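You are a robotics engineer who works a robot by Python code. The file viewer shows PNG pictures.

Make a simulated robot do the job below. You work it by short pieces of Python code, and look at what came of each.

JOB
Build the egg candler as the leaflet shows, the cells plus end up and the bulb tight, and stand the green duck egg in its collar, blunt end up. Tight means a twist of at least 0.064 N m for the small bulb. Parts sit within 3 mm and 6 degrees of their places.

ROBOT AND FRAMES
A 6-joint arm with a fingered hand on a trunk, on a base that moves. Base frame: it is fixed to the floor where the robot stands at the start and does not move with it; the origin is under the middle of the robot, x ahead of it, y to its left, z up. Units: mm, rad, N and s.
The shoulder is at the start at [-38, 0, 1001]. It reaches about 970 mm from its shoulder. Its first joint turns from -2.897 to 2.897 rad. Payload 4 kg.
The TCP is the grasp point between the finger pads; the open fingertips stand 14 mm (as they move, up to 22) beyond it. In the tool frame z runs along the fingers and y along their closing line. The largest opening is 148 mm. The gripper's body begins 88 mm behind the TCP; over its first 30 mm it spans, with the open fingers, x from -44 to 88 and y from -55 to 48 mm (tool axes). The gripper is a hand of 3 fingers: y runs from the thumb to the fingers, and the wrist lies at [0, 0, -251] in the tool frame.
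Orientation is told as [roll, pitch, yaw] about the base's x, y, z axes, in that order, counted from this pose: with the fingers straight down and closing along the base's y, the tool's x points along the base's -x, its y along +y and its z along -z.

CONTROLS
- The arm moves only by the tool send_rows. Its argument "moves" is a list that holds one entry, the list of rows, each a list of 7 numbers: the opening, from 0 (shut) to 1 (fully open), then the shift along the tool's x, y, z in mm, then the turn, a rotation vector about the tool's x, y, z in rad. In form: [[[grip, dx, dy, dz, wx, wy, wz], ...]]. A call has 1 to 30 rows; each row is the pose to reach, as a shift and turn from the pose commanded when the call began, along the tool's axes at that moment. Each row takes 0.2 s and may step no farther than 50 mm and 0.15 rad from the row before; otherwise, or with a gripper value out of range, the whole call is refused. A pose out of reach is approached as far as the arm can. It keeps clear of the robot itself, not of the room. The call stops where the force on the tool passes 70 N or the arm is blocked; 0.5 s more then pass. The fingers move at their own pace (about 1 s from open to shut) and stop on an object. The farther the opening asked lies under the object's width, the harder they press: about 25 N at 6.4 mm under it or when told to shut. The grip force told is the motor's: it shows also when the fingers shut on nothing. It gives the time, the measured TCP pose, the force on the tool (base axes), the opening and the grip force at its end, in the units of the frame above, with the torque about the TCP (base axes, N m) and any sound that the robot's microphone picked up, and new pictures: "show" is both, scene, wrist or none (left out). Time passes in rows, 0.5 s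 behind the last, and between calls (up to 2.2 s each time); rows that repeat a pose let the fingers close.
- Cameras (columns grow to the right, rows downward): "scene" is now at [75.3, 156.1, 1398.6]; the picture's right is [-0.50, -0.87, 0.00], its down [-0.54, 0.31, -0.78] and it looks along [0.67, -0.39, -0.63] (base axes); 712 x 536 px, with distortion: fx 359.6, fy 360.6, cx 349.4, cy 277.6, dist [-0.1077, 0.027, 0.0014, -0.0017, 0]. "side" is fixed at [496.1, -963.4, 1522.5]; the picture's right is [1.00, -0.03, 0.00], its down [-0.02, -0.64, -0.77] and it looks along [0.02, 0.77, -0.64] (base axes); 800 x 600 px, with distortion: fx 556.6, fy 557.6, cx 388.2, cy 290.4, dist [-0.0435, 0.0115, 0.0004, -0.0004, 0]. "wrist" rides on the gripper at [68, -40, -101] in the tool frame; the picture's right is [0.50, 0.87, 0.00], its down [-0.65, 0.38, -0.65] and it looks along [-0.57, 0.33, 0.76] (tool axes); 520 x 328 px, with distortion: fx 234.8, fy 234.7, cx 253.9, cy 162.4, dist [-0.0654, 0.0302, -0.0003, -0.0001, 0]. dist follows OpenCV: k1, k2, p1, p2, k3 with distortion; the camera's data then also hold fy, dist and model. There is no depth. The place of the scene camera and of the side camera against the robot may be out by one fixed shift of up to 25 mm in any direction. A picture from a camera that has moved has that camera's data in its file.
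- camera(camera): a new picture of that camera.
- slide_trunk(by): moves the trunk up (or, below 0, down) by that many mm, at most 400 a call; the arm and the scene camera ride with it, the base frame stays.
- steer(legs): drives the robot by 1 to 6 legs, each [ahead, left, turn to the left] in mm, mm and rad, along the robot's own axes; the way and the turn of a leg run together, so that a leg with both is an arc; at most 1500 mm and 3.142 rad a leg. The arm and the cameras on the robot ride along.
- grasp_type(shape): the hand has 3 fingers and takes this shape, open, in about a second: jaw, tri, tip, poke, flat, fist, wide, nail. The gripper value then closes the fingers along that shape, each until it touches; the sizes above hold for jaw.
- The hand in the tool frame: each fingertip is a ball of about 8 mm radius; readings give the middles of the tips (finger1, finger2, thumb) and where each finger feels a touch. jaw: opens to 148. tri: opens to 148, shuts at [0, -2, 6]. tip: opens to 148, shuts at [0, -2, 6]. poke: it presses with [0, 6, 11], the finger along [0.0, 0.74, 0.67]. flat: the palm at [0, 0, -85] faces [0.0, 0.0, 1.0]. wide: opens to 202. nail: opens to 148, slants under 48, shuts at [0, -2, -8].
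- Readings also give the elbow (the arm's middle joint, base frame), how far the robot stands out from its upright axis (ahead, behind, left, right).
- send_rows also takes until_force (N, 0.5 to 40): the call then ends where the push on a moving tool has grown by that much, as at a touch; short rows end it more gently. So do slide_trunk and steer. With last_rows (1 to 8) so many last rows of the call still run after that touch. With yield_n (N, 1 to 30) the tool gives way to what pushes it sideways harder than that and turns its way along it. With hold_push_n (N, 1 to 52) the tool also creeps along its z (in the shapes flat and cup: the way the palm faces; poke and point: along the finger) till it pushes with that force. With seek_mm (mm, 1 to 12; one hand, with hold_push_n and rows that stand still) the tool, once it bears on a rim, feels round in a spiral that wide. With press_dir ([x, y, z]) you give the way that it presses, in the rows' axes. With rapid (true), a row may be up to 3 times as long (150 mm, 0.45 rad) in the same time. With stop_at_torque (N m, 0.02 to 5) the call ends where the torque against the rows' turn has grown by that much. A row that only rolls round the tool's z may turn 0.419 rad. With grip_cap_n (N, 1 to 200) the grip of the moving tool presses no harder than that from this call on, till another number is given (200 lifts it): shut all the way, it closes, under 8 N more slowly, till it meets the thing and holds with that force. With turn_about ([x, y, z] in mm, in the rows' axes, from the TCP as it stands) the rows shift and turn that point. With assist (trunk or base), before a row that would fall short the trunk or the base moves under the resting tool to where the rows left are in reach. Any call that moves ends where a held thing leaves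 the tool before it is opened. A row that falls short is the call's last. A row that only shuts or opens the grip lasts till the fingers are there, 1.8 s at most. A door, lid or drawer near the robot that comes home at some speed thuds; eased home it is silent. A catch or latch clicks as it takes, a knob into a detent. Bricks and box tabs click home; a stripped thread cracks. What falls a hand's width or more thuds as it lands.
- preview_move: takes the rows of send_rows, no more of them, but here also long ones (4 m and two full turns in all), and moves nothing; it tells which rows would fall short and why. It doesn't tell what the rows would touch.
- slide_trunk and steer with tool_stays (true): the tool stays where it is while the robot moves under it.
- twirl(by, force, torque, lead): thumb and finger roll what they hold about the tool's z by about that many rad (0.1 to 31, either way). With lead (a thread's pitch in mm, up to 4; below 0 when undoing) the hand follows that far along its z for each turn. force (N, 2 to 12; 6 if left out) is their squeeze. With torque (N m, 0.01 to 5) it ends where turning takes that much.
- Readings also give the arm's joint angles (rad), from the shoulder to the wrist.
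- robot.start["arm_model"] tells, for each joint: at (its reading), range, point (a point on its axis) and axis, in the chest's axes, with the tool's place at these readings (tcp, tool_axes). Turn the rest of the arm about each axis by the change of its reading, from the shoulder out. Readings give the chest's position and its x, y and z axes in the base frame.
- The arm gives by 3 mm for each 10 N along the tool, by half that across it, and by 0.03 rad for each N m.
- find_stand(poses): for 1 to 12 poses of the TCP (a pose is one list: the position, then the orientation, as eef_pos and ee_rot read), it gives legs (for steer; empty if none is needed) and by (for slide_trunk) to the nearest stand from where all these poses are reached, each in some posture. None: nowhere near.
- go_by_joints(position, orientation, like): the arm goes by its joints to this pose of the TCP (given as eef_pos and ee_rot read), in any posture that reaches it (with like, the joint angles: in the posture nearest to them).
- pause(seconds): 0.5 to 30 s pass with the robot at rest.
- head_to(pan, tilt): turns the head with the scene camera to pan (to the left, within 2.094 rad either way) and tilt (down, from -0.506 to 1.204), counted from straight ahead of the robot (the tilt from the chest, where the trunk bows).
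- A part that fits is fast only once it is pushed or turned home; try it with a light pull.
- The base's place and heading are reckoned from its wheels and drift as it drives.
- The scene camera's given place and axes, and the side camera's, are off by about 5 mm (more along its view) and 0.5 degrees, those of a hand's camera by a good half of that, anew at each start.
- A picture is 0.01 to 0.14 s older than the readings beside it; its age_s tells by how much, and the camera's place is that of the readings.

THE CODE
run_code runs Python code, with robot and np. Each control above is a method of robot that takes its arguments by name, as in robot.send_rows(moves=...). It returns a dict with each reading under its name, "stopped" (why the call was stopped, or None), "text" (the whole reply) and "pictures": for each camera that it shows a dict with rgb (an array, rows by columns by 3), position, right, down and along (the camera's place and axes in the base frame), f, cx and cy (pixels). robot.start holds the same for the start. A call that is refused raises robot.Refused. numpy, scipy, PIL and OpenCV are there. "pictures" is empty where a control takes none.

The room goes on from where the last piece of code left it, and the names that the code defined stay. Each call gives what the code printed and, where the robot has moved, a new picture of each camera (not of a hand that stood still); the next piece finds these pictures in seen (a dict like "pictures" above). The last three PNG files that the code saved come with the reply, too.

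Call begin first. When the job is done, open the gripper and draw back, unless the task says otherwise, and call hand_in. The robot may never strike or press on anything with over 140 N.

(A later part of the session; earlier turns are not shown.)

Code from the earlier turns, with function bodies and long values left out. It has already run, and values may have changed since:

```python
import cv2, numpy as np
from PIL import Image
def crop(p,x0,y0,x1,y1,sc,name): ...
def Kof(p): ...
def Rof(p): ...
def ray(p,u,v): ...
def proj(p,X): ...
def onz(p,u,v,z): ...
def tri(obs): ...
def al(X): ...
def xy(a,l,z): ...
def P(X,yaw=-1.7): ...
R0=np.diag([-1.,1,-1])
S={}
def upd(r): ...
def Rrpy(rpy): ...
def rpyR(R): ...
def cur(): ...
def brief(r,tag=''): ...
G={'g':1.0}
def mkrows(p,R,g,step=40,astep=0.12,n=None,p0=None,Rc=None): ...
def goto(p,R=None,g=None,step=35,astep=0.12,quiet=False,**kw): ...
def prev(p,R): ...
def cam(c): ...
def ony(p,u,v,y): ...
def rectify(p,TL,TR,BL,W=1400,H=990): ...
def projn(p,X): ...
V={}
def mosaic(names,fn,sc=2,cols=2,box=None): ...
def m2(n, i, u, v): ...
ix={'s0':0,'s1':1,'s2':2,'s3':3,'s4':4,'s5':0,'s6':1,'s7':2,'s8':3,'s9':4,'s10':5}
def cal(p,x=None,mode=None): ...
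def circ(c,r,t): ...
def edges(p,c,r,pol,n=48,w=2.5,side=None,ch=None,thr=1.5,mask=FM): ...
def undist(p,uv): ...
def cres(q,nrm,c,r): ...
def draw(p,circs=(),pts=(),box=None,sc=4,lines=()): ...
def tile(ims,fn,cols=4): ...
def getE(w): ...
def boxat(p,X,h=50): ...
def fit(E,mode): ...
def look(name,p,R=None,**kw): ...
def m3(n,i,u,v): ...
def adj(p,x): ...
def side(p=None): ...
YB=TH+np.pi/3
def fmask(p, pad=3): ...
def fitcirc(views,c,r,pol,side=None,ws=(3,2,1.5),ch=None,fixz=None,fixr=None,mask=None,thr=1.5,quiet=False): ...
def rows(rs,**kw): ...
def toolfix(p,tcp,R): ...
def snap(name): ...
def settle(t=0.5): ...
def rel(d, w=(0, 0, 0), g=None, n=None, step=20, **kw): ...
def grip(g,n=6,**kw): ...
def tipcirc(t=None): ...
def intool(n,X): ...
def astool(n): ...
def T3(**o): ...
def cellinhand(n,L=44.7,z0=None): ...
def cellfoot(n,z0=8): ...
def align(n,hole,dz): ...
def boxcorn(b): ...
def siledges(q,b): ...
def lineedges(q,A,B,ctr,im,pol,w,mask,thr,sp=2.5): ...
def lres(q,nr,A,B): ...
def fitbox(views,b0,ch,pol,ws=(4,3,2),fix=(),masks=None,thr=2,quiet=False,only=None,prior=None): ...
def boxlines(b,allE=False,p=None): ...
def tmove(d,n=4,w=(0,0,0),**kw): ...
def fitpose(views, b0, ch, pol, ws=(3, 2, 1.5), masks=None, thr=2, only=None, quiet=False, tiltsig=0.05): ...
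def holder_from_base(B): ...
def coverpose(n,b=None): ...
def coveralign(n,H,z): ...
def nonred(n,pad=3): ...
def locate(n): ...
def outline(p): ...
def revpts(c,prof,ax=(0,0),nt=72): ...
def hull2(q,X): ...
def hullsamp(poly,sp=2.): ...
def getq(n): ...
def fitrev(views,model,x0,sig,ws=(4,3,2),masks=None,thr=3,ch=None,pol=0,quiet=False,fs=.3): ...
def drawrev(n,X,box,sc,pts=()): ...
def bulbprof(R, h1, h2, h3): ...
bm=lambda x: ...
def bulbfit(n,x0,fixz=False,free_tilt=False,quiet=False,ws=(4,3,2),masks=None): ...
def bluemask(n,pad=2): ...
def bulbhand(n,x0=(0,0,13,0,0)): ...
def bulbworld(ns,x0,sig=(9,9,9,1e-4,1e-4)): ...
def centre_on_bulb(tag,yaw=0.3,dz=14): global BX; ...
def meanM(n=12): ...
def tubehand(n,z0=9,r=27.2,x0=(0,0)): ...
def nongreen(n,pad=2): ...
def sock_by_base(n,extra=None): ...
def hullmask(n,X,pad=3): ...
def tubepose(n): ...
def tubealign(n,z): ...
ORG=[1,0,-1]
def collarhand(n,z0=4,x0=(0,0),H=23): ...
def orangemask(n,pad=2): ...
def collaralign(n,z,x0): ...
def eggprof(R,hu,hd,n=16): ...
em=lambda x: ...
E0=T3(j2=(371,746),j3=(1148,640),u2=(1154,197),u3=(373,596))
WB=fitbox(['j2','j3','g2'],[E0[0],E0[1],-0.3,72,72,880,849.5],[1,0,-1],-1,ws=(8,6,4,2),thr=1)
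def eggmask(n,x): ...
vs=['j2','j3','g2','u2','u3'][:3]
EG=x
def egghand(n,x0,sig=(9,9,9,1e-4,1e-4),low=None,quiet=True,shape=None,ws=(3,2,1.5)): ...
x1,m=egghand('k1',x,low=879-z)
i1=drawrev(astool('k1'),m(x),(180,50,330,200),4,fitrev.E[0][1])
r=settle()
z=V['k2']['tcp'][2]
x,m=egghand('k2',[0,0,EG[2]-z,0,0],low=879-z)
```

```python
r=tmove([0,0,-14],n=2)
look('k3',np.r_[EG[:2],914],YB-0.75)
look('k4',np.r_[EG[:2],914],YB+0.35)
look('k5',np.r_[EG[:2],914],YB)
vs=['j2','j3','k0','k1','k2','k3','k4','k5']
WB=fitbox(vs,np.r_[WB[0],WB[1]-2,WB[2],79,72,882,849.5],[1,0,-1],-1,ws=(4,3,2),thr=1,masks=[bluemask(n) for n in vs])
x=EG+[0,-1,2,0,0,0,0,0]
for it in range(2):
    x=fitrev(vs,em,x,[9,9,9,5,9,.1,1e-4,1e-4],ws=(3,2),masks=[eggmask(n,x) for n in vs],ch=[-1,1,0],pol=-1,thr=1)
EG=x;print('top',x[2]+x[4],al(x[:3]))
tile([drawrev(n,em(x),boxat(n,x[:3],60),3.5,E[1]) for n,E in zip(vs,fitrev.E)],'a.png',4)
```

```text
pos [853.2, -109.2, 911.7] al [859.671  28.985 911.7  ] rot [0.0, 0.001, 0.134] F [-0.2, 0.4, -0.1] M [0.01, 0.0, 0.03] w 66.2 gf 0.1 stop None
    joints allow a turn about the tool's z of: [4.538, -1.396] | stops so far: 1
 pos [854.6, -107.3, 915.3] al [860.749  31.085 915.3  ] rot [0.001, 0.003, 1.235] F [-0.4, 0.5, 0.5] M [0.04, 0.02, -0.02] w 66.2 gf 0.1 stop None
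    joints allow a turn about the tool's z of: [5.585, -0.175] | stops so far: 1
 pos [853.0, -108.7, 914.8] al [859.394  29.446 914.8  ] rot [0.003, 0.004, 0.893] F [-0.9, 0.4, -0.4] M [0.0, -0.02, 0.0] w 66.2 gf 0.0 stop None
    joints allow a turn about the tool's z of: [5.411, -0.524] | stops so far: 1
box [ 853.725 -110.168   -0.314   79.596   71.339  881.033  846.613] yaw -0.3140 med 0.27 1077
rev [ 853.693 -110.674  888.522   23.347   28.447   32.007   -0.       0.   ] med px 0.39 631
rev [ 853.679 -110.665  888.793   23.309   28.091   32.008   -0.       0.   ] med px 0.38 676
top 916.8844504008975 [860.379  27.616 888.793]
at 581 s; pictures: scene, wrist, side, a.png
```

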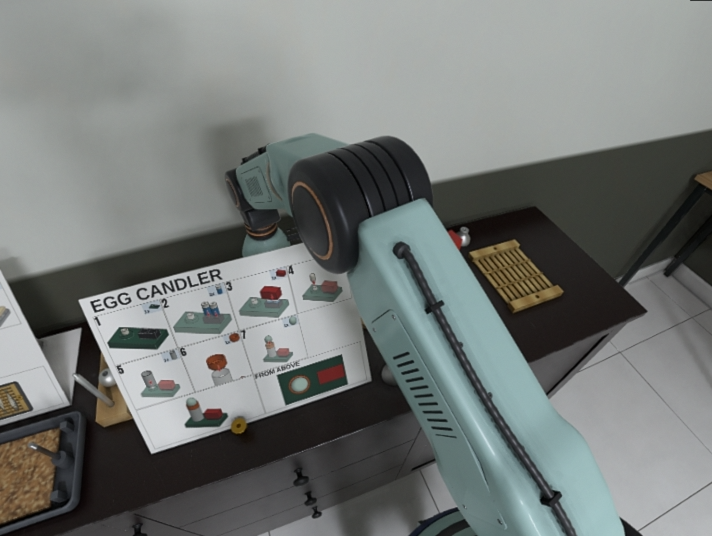

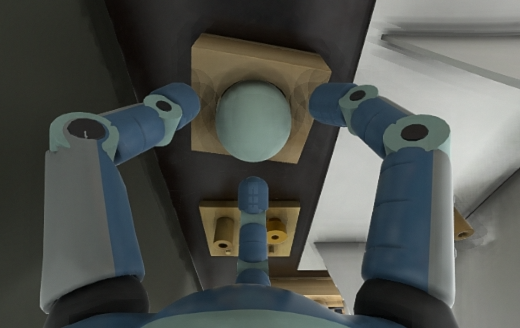

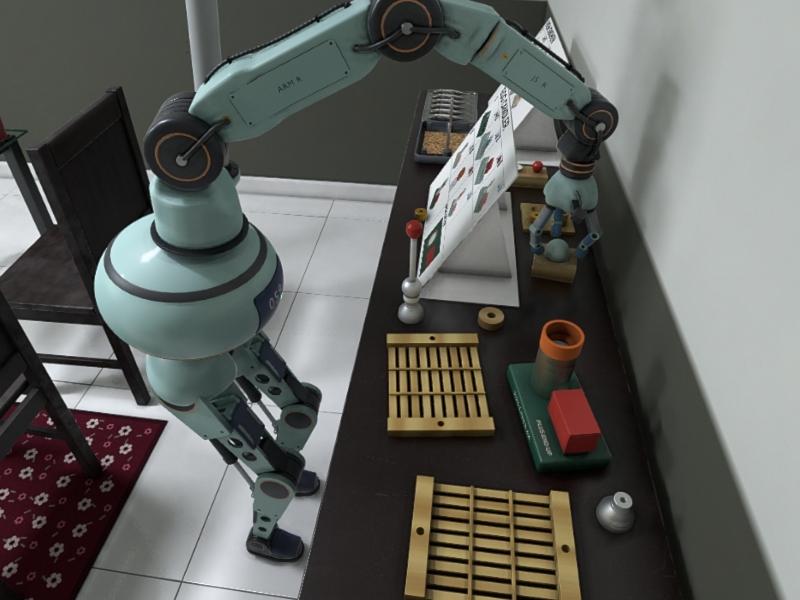

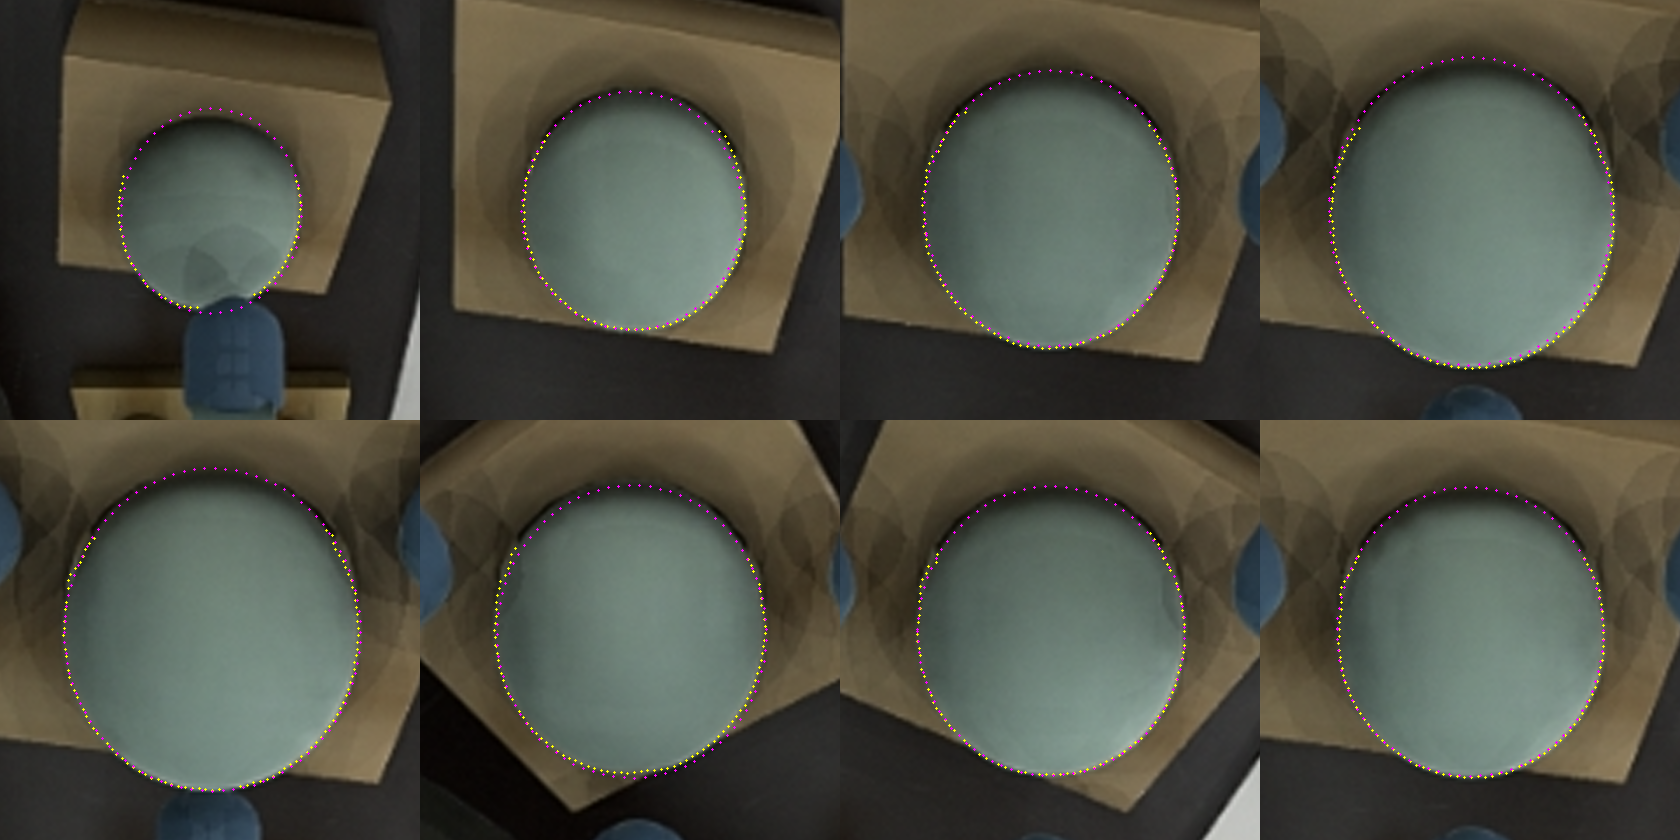

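```python
z=V['k5']['tcp'][2];x,m=egghand('k5',[0,-1,EG[2]-z,0,0],sig=(9,9,.5,1e-4,1e-4),low=882-z);print(z,x)
r=tmove([-x[0],x[1],10],n=3,until_force=2);settle();snap('k6')
z=V['k6']['tcp'][2];x,m=egghand('k6',[0,0,EG[2]-z,0,0],sig=(9,9,.5,1e-4,1e-4),low=882-z);print(z,x)
r=tmove([-x[0],x[1],-x[2]-10.5],n=4,until_force=1.5);brief(r);settle();snap('k7')
z=V['k7']['tcp'][2];x,m=egghand('k7',[0,0,EG[2]-z,0,0],low=882-z);print(z,x)
if np.hypot(*x[:2])<1.5:
    grip(0,n=12,grip_cap_n=3);snap('k8');print(egghand('k8',x,low=882-z)[0])
    grip(0,n=8,grip_cap_n=8);snap('k9');print(egghand('k9',x,low=882-z)[0])
    r=rel([0,0,8],step=1,until_force=3);brief(r);r=settle(1.5);brief(r);snap('k10');x,m=egghand('k10',x,low=882-z-8);print(x)
    tile([drawrev(astool(n),m(x),(180,60,330,210),3.5) for n in ['k7','k9','k10']],'a.png',3)
```

```text
914.7894450693932 [ -0.382  -1.004 -25.807  -0.      0.   ]
904.5699619011145 [  0.062  -0.451 -16.196   0.      0.   ]
 pos [854.3, -110.2, 899.0] al [860.917  28.174 899.   ] rot [0.004, 0.004, 0.897] F [-0.3, -0.4, -0.6] M [0.0, 0.01, 0.01] w 66.2 gf 0.0 stop None
    joints allow a turn about the tool's z of: [5.411, -0.524] | stops so far: 1
898.8097917063376 [  0.077   0.571 -10.131  -0.     -0.   ]
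 pos [854.4, -109.9, 899.9] al [860.968  28.486 899.9  ] rot [0.004, 0.004, 0.897] F [0.9, -0.2, -0.1] M [0.04, -0.01, 0.01] w 43.1 gf 2.5 stop None
    mean force: [0.23, -0.09, 0.17] | touch: [[21.2, 12.3, 5.4], [-20.4, 12.1, 6.2], [0.6, -21.0, 6.5]] | joints allow a turn about the tool's z of: [5.411, -0.524] | stops so far: 1
   tips [[26.2, 15.9, 6.2], [-26.7, 16.3, 5.6], [0.1, -26.4, 6.5]]
[ -0.109   1.636 -10.425  -0.     -0.   ]
 pos [854.4, -109.9, 899.8] al [860.968  28.486 899.8  ] rot [0.004, 0.004, 0.897] F [0.2, 0.2, -1.2] M [-0.03, -0.01, -0.03] w 42.0 gf 8.5 stop None
    mean force: [-0.11, -0.21, -0.01] | touch: [[20.8, 11.3, 5.9], [-20.8, 10.8, 5.9], [0.5, -22.1, 5.9]] | joints allow a turn about the tool's z of: [5.411, -0.524] | stops so far: 1
   tips [[26.2, 14.6, 6.2], [-26.2, 13.9, 4.4], [0.1, -26.4, 6.5]]
[ -0.051   1.381 -10.205  -0.     -0.   ]
 pos [854.9, -110.0, 908.1] al [861.478  28.468 908.1  ] rot [0.004, 0.004, 0.895] F [0.4, -0.2, -0.9] M [-0.04, 0.05, -0.02] w 42.0 gf 7.8 stop None
    touch: [[21.2, 12.7, 6.4], [-21.1, 12.2, 6.0], [1.0, -22.9, 6.2]] | joints allow a turn about the tool's z of: [5.411, -0.524] | stops so far: 1
 pos [854.8, -110.0, 907.9] al [861.379  28.452 907.9  ] rot [0.004, 0.004, 0.897] F [0.7, 0.0, -0.3] M [-0.02, -0.02, -0.02] w 41.6 gf 8.2 stop None
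    mean force: [-0.27, -0.08, -0.58] | touch: [[21.0, 12.1, 5.7], [-20.7, 11.6, 6.3], [0.9, -22.5, 6.3]] | stops so far: 1
[-0.794  0.824 -9.633 -0.     0.   ]
at 593 s; pictures: scene, wrist, side, a.png
```

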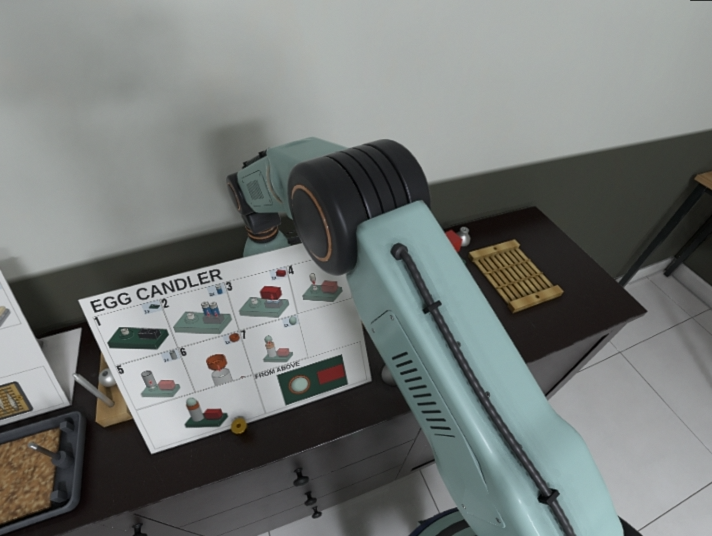

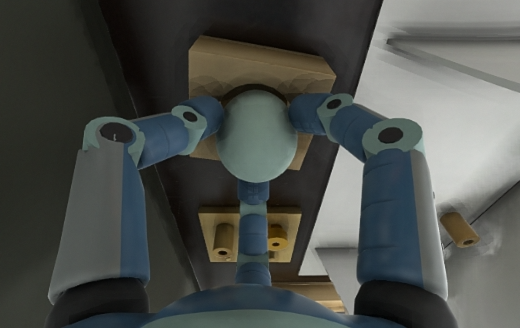

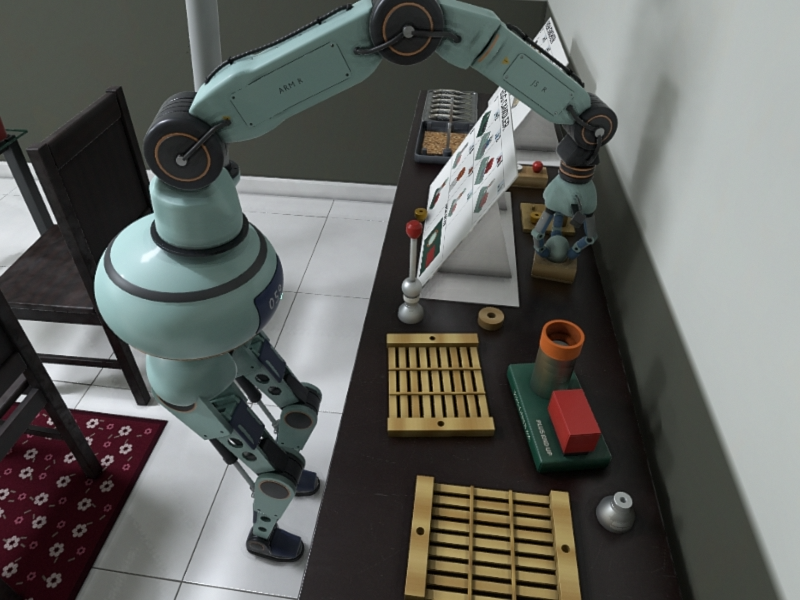

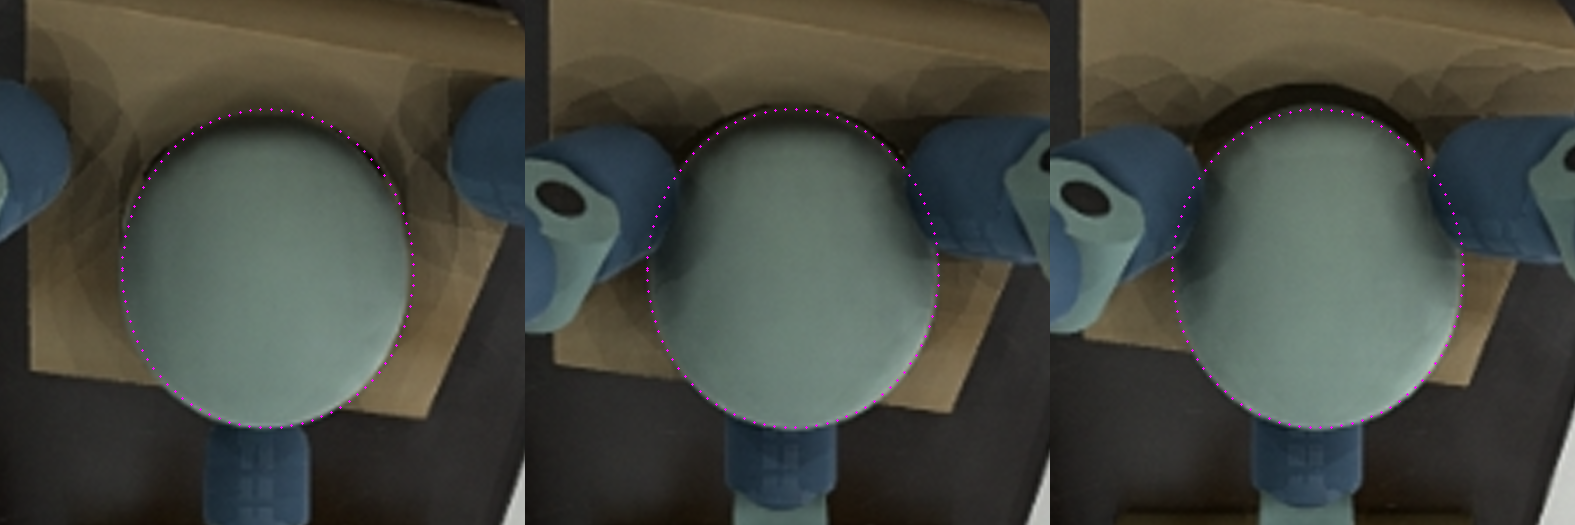

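```python
settle(5);snap('k11');print(egghand('k11',x)[0],S['gripper_force'])
r=rel([0,0,45],step=3);brief(r);settle(1);snap('k12');x,m=egghand('k12',x);print(x)
p=side();tile([drawrev(astool('k12'),m(x),(180,60,330,210),4,fitrev.E[0][1]),draw(p,box=(530,205,590,265),sc=10)],'a.png',2)
```

```text
[-0.881  0.601 -9.518 -0.     0.   ] 8.1
 pos [855.6, -111.1, 951.7] al [862.345  27.494 951.7  ] rot [0.004, 0.004, 0.897] F [-0.7, 0.3, -0.6] M [0.02, 0.01, -0.02] w 41.4 gf 8.3 stop None
    touch: [[21.1, 11.3, 5.8], [-20.6, 10.6, 5.8], [1.2, -21.5, 5.7]] | joints allow a turn about the tool's z of: [5.411, -0.524] | stops so far: 1
[-1.322  0.281 -8.88  -0.     0.   ]
at 602 s; pictures: scene, wrist, side, a.png
```

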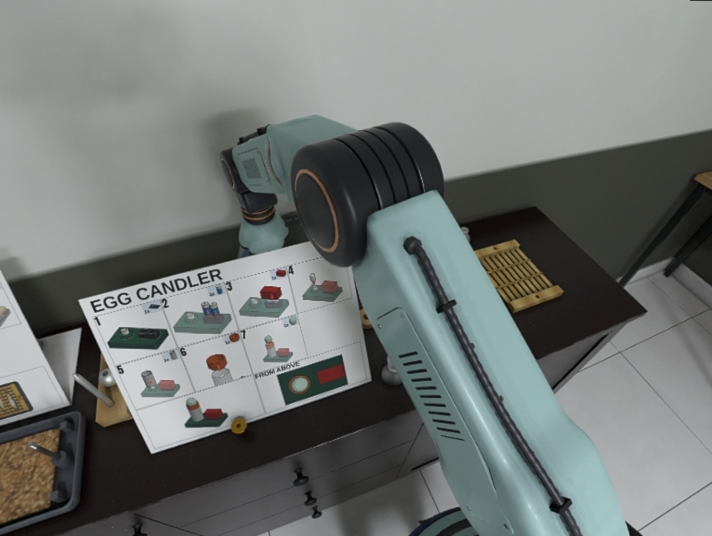

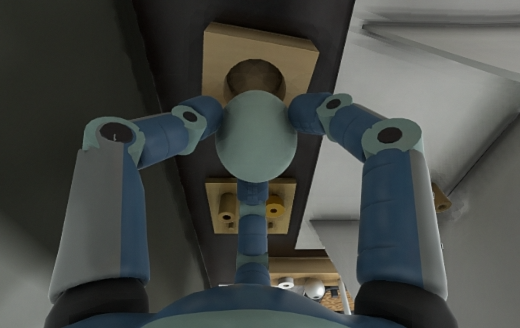

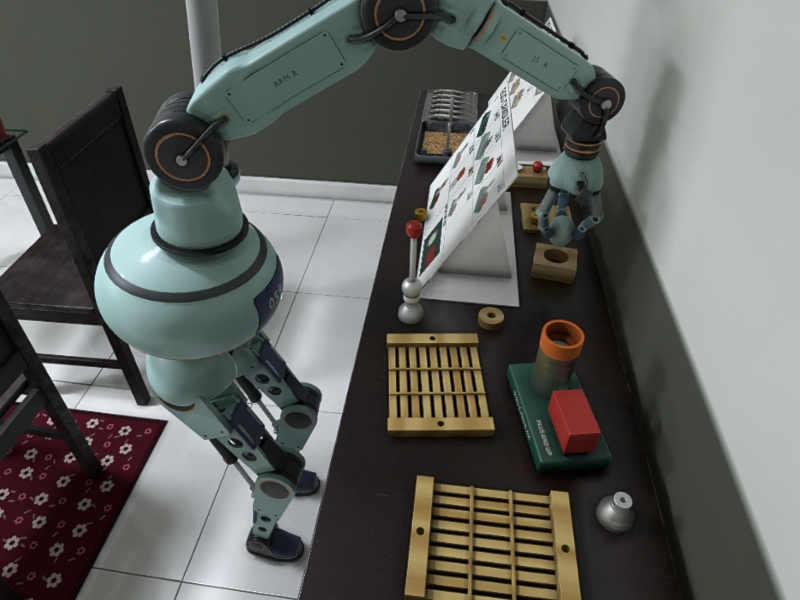

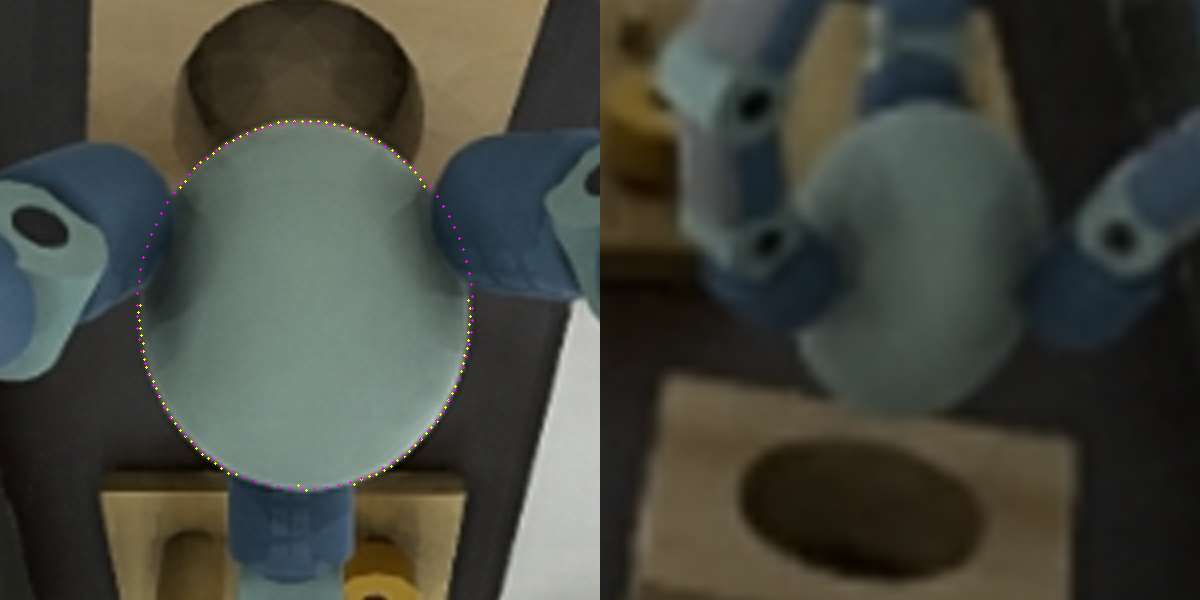

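```python
r=rel([0,0,100],step=8);brief(r)
goto(xy(835,-200,1060),0.6,step=12,astep=0.05)
goto([730,-420,1230],-1.39,step=12,astep=0.07);settle(1);snap('k13');x,m=egghand('k13',x);print(x)
p=side();t,R=cur();ce=t+R@R0@x[:3];PS=p
Image.fromarray(draw(p,box=boxat(p,ce,50),sc=9)).save('a.png')
```

```text
pos [854.1, -110.3, 1052.3] al [ 860.736   28.043 1052.3  ] rot [0.004, 0.004, 0.897] F [1.1, -0.1, -1.1] M [-0.02, 0.02, -0.01] w 41.4 gf 8.2 stop None
    touch: [[21.0, 11.1, 6.4], [-20.6, 10.3, 5.7], [1.6, -21.7, 5.7]] | joints allow a turn about the tool's z of: [5.411, -0.524] | stops so far: 1
 pos [789.6, -331.5, 1058.5] al [ 832.53  -200.636 1058.5  ] rot [-0.004, -0.013, 0.594] F [-0.7, 0.1, -1.2] M [0.06, 0.01, -0.01] w 41.3 gf 8.2 stop None
    touch: [[21.1, 10.6, 6.4], [-21.4, 10.2, 5.8], [1.2, -22.2, 5.5]] | joints allow a turn about the tool's z of: [5.411, -0.524] | stops so far: 1
 pos [731.4, -420.1, 1230.9] al [ 789.285 -297.42  1230.9  ] rot [-0.005, -0.002, -1.388] F [-0.6, -0.2, -0.4] M [0.01, -0.02, -0.01] w 42.0 gf 8.7 stop None
    touch: [[20.5, 12.1, 6.0], [-21.1, 12.0, 6.2], [-0.1, -20.6, 6.6]] | joints allow a turn about the tool's z of: [3.665, -2.269] | stops so far: 1
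[-0.973  0.542 -9.037 -0.     0.   ]
at 616 s; pictures: scene, wrist, side, a.png
```

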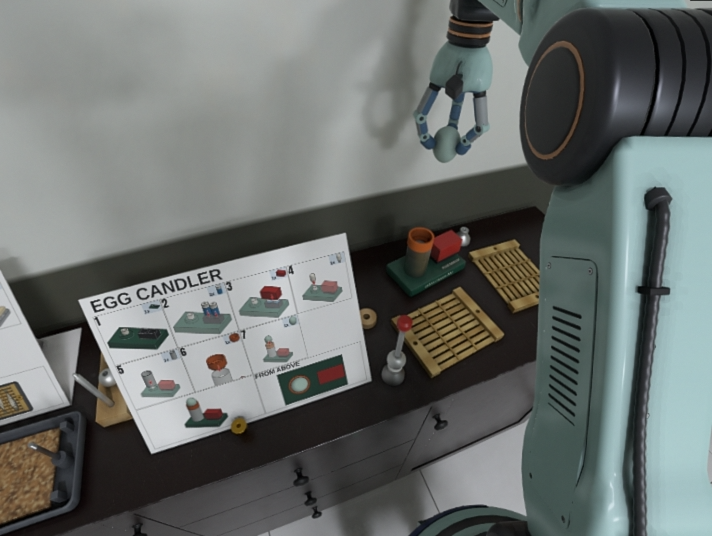

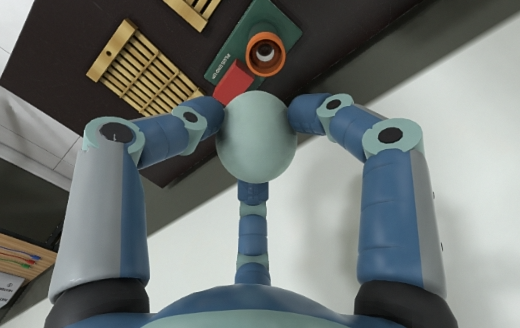

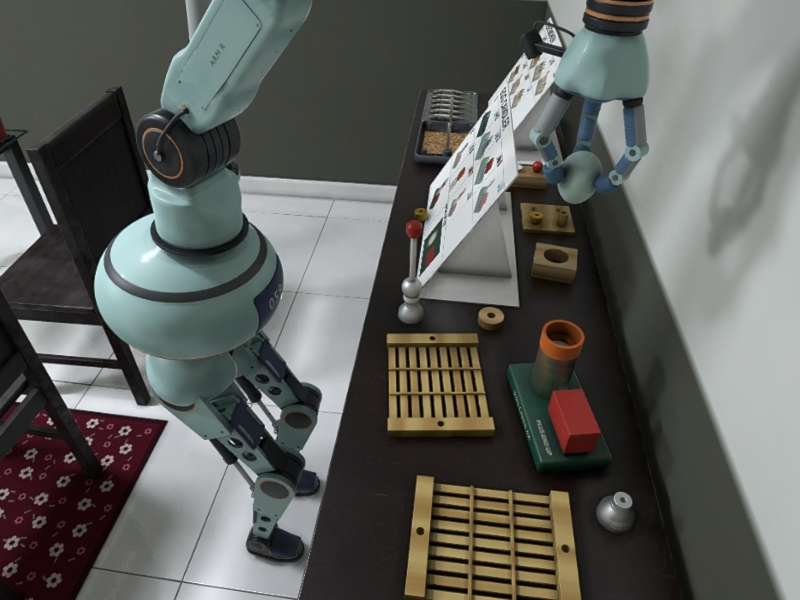

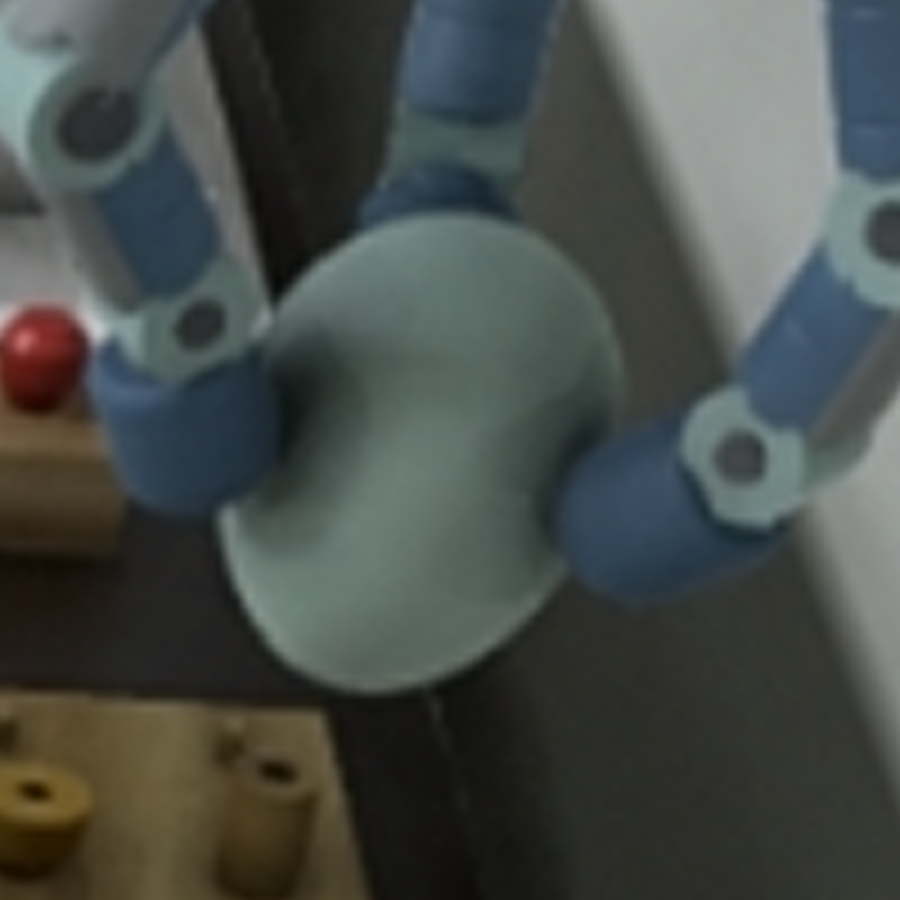

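```python
import inspect
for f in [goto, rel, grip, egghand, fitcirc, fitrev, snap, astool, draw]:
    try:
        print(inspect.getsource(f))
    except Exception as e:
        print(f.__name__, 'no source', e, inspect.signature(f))
print(cur(), G)
print(em, x)
```

```text
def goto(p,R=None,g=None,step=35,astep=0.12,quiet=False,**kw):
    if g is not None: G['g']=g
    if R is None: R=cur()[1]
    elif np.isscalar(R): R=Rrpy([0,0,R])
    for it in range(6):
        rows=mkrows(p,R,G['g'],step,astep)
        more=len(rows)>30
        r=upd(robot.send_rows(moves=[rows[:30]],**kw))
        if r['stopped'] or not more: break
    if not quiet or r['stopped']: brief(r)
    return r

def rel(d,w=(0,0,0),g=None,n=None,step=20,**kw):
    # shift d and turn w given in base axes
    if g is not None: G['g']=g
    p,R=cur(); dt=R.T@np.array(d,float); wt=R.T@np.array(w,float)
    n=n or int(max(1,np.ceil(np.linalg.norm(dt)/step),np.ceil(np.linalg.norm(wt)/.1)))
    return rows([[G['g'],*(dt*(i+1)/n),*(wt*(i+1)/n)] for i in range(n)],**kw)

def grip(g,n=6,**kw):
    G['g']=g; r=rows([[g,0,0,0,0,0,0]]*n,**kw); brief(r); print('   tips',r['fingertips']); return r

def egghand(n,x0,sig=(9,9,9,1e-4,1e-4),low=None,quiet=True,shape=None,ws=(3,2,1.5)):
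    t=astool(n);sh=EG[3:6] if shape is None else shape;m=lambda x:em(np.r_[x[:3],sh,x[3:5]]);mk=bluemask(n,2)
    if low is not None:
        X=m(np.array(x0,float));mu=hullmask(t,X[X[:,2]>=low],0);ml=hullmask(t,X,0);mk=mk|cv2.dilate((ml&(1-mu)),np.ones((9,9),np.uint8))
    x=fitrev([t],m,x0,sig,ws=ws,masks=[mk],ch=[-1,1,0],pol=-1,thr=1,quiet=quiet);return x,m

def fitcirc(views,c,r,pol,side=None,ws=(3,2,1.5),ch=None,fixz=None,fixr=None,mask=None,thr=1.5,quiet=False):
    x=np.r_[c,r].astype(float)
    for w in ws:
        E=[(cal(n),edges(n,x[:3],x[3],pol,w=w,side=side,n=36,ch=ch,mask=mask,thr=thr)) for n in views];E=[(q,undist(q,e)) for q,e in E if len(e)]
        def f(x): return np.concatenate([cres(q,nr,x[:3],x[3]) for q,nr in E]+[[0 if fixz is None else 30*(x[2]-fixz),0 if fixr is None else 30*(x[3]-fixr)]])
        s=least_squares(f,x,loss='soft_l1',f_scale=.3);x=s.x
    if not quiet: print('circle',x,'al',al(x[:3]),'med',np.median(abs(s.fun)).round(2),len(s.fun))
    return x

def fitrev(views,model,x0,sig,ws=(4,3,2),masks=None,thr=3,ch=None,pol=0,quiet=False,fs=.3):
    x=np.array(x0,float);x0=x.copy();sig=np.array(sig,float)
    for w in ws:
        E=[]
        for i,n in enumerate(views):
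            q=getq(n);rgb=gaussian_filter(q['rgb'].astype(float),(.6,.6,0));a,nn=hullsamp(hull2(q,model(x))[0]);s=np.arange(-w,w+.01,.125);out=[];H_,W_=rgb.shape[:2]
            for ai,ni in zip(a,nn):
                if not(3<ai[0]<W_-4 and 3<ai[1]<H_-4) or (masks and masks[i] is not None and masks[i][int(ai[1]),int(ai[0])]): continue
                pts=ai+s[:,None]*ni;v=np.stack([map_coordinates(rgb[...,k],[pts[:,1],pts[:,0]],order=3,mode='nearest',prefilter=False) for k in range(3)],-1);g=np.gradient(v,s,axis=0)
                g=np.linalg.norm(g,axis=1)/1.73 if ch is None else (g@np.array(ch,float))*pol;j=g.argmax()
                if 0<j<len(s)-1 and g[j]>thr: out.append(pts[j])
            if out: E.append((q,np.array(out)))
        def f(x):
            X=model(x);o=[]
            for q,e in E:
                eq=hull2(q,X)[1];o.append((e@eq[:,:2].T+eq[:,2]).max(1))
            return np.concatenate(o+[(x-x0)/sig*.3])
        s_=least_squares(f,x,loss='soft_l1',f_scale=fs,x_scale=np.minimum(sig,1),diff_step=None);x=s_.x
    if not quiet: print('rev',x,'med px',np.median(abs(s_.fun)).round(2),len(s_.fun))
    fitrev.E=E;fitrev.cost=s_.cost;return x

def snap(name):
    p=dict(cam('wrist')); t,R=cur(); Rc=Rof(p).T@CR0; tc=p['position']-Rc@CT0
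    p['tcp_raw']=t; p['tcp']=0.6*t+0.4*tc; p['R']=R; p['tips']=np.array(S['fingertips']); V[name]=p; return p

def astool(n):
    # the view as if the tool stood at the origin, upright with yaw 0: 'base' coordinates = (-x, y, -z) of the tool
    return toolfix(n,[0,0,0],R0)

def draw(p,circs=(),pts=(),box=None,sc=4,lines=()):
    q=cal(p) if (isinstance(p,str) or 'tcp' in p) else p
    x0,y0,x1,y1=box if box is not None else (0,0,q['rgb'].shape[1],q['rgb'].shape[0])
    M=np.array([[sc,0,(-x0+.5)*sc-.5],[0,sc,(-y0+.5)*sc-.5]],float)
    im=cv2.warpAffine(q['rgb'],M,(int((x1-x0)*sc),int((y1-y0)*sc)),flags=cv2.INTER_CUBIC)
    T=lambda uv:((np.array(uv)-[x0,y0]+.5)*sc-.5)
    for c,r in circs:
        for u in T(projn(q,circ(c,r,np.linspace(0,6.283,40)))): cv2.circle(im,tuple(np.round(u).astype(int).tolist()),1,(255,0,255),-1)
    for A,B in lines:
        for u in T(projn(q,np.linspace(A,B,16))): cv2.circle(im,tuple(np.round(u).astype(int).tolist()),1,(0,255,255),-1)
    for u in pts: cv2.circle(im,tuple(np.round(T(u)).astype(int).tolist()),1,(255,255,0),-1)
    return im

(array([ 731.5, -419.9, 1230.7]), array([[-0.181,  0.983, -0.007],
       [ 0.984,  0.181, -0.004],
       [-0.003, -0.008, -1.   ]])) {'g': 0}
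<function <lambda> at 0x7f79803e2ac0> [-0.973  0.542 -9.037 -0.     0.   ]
at 616 s; pictures: none, as the robot has not moved
```

```python
print(EG)
PS=side(); PC=cam('scene')
from PIL import Image
p,R=cur()
c=p+[0,0,-9]
ims=[]
for P in (PS,PC):
    uv=projn(P,c[None])[0]; print(uv)
    b=(int(uv[0]-35),int(uv[1]-35),int(uv[0]+35),int(uv[1]+35))
    ims.append(draw(P,box=b,sc=9))
Image.fromarray(np.hstack(ims)).save('e.png')
```

```text
[ 853.679 -110.665  888.793   23.309   28.091   32.008   -0.       0.   ]
[582.757 177.06 ]
[451.311 144.529]
at 616 s; pictures: e.png
```

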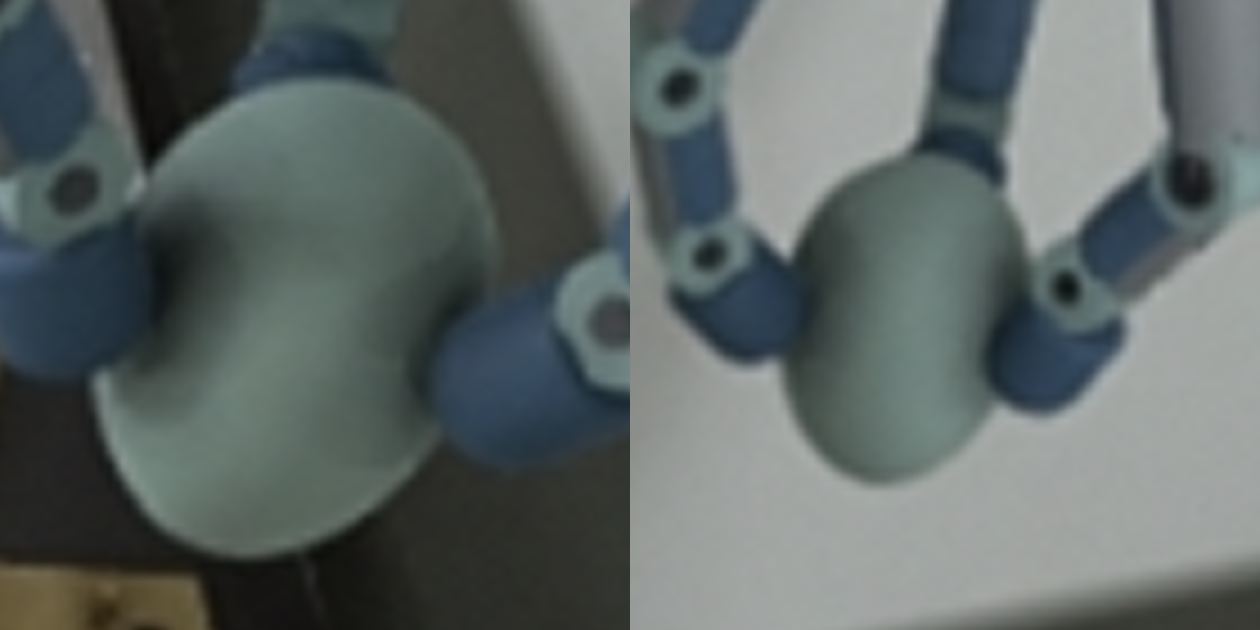

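```python
def bm(P,d=1):
    rgb=P['rgb'].astype(float)
    m=((rgb[...,2]-rgb[...,1])>10).astype(np.uint8)
    return cv2.dilate(m,np.ones((2*d+1,2*d+1),np.uint8))
res={}
ims=[]
for nm,P in (('side',PS),('scene',PC)):
    for hu,hd in ((28,34),(34,28)):
        x0=np.r_[c+[0,0,(hd-hu)/2-3],23.3,hu,hd,0,0]
        xx=fitrev([P],em,x0,[9,9,9,9,9,9,.02,.02],ws=(4,3,2,1.5),masks=[bm(P)],thr=2)
        print(nm,hu,hd,fitrev.cost)
    res[nm]=xx
    uv=projn(P,c[None])[0]
    b=(int(uv[0]-35),int(uv[1]-35),int(uv[0]+35),int(uv[1]+35))
    ims.append(draw(P,box=b,sc=9,pts=fitrev.E[0][1]))
Image.fromarray(np.hstack(ims)).save('e.png')
```

```text
rev [ 728.094 -417.45  1223.775   23.984   27.627   35.72     0.013    0.079] med px 0.08 60
side 28 34 0.8909378081177226
rev [ 728.917 -415.533 1222.648   24.048   27.819   35.725    0.013    0.081] med px 0.09 60
side 34 28 0.998250462075231
rev [ 733.614 -412.37  1215.947   18.415   42.163   27.809    0.031   -0.117] med px 0.26 41
scene 28 34 3.212394140857135
rev [ 730.328 -412.642 1201.923   21.323   55.727    6.23    -0.006    0.008] med px 0.21 35
scene 34 28 1.8463938191190459
at 616 s; pictures: e.png
```

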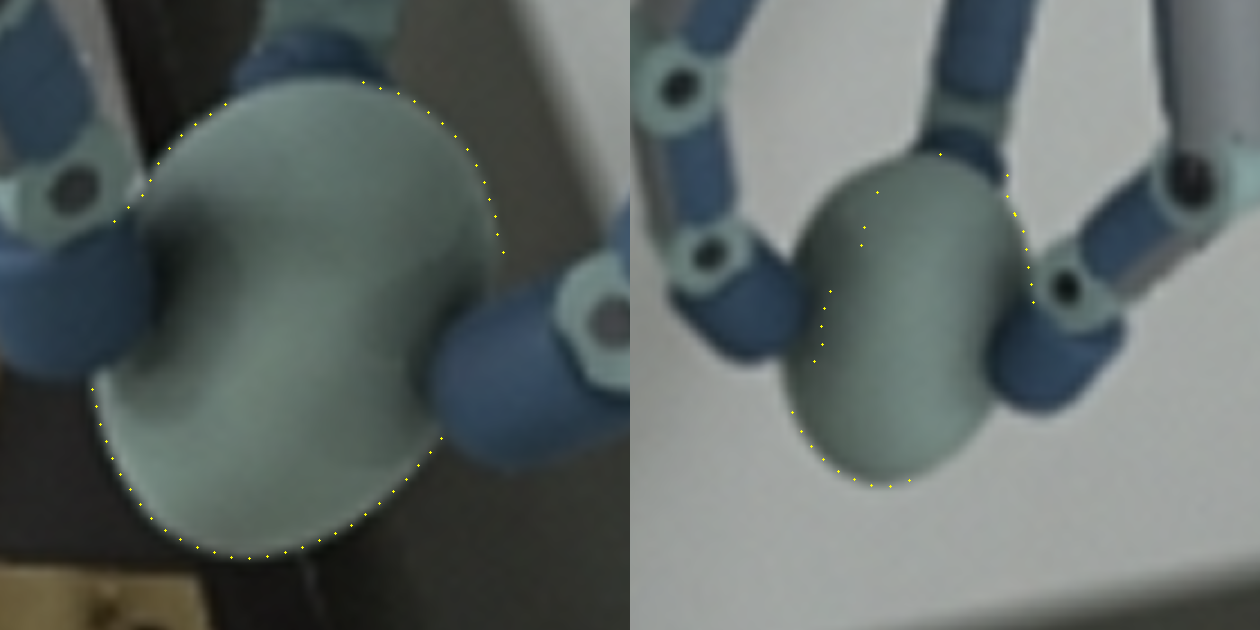

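```python
uv=projn(PC,c[None])[0]
b=(int(uv[0]-35),int(uv[1]-35),int(uv[0]+35),int(uv[1]+35))
# egg centre in the enlarged picture
tgt=np.array([b[0]+(905-630)/9,b[1]+320/9])
d=np.linalg.norm(c-PC['position'])
duv=tgt-uv
c2=c+(np.array(PC['right'])*duv[0]+np.array(PC['down'])*duv[1])*d*0.93/PC['f']
print(projn(PC,c2[None]),tgt)
ims=[]
for hu,hd in ((28,35),(35,28)):
    x0=np.r_[c2+[0,0,(hd-hu)/2],23.3,hu,hd,0,0]
    xx=fitrev([PC],em,x0,[9,9,9,9,9,9,.05,.05],ws=(2.5,2,1.5),masks=[bm(PC,1)],thr=2)
    print(fitrev.cost)
    ims.append(drawrev(PC,em(xx),b,9,pts=fitrev.E[0][1]))
Image.fromarray(np.hstack(ims)).save('e.png')
print(PS['position'],PC['position'])
```

```text
[[446.617 144.444]] [446.556 144.556]
rev [ 736.616 -411.458 1225.256   23.491   28.6     36.424    0.002    0.007] med px 0.04 45
0.5457172460045578
rev [ 738.305 -413.249 1223.88    23.633   28.925   36.426    0.002    0.006] med px 0.03 46
0.696035001726798
[ 487.06  -975.139 1528.773] [ 317.6   14.2 1527. ]
at 616 s; pictures: e.png
```

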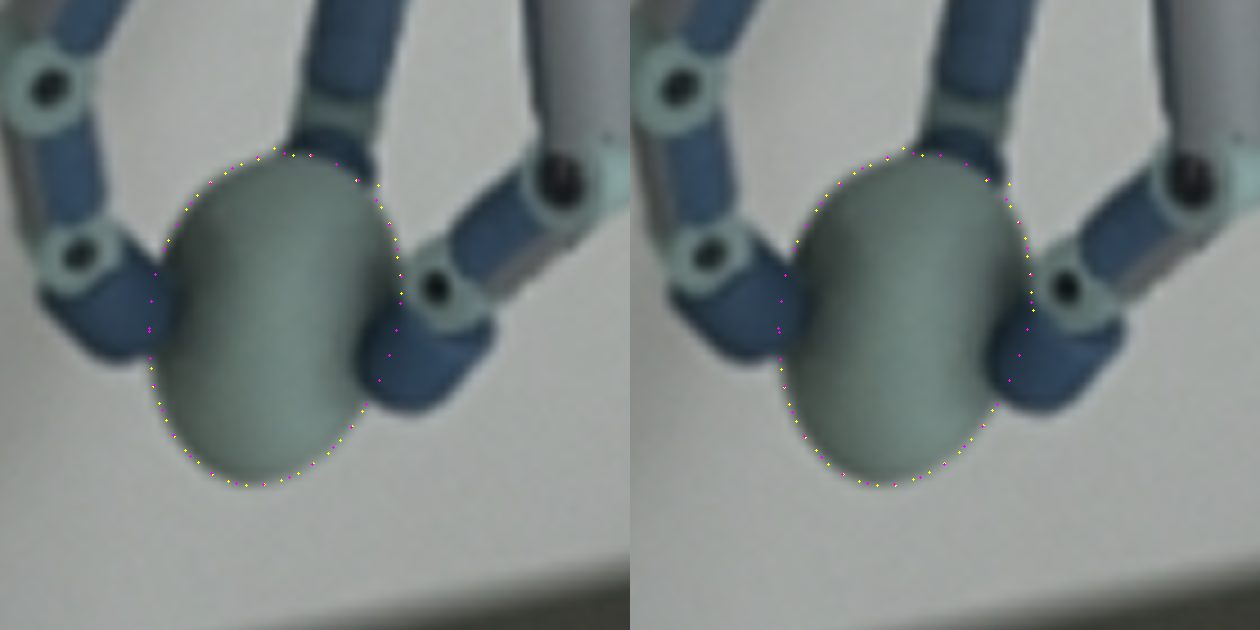

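```python
EV=[]
def eggviews():
    p,R=cur()
    EV.append(dict(p=p,R=R,side=side(),scene=cam('scene')))
eggviews()
p0=cur()[0].copy()
for yw in (-2.3,-0.5):
    r=goto(p0,yw,step=12,astep=0.07)
    settle(0.6)
    eggviews()
ims=[]
for k in ('side','scene'):
    row=[]
    for e in EV:
        P=e[k]; cc=(c if k=='side' else c2)
        uv=projn(P,cc[None])[0]
        b=(int(uv[0]-35),int(uv[1]-35),int(uv[0]+35),int(uv[1]+35))
        row.append(draw(P,box=b,sc=6))
    ims.append(np.hstack(row))
Image.fromarray(np.vstack(ims)).save('e.png')
```

```text
pos [731.4, -420.0, 1230.3] al [ 789.269 -297.321 1230.3  ] rot [0.001, 0.005, -2.305] F [0.2, 0.1, -0.1] M [0.02, -0.01, -0.02] w 42.1 gf 8.6 stop None
    touch: [[20.9, 12.1, 4.6], [-22.0, 12.4, 6.6], [0.7, -21.5, 5.4]] | joints allow a turn about the tool's z of: [2.793, -3.142] | stops so far: 1
 pos [732.0, -419.9, 1230.3] al [ 789.846 -297.126 1230.3  ] rot [-0.003, 0.002, -0.5] F [0.2, 0.0, -0.1] M [-0.02, -0.03, 0.02] w 42.7 gf 8.4 stop None
    touch: [[21.2, 13.0, 5.6], [-22.1, 10.1, 6.0], [-0.5, -21.2, 6.0]] | joints allow a turn about the tool's z of: [4.538, -1.396] | stops so far: 1
at 627 s; pictures: scene, wrist, side, e.png
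```

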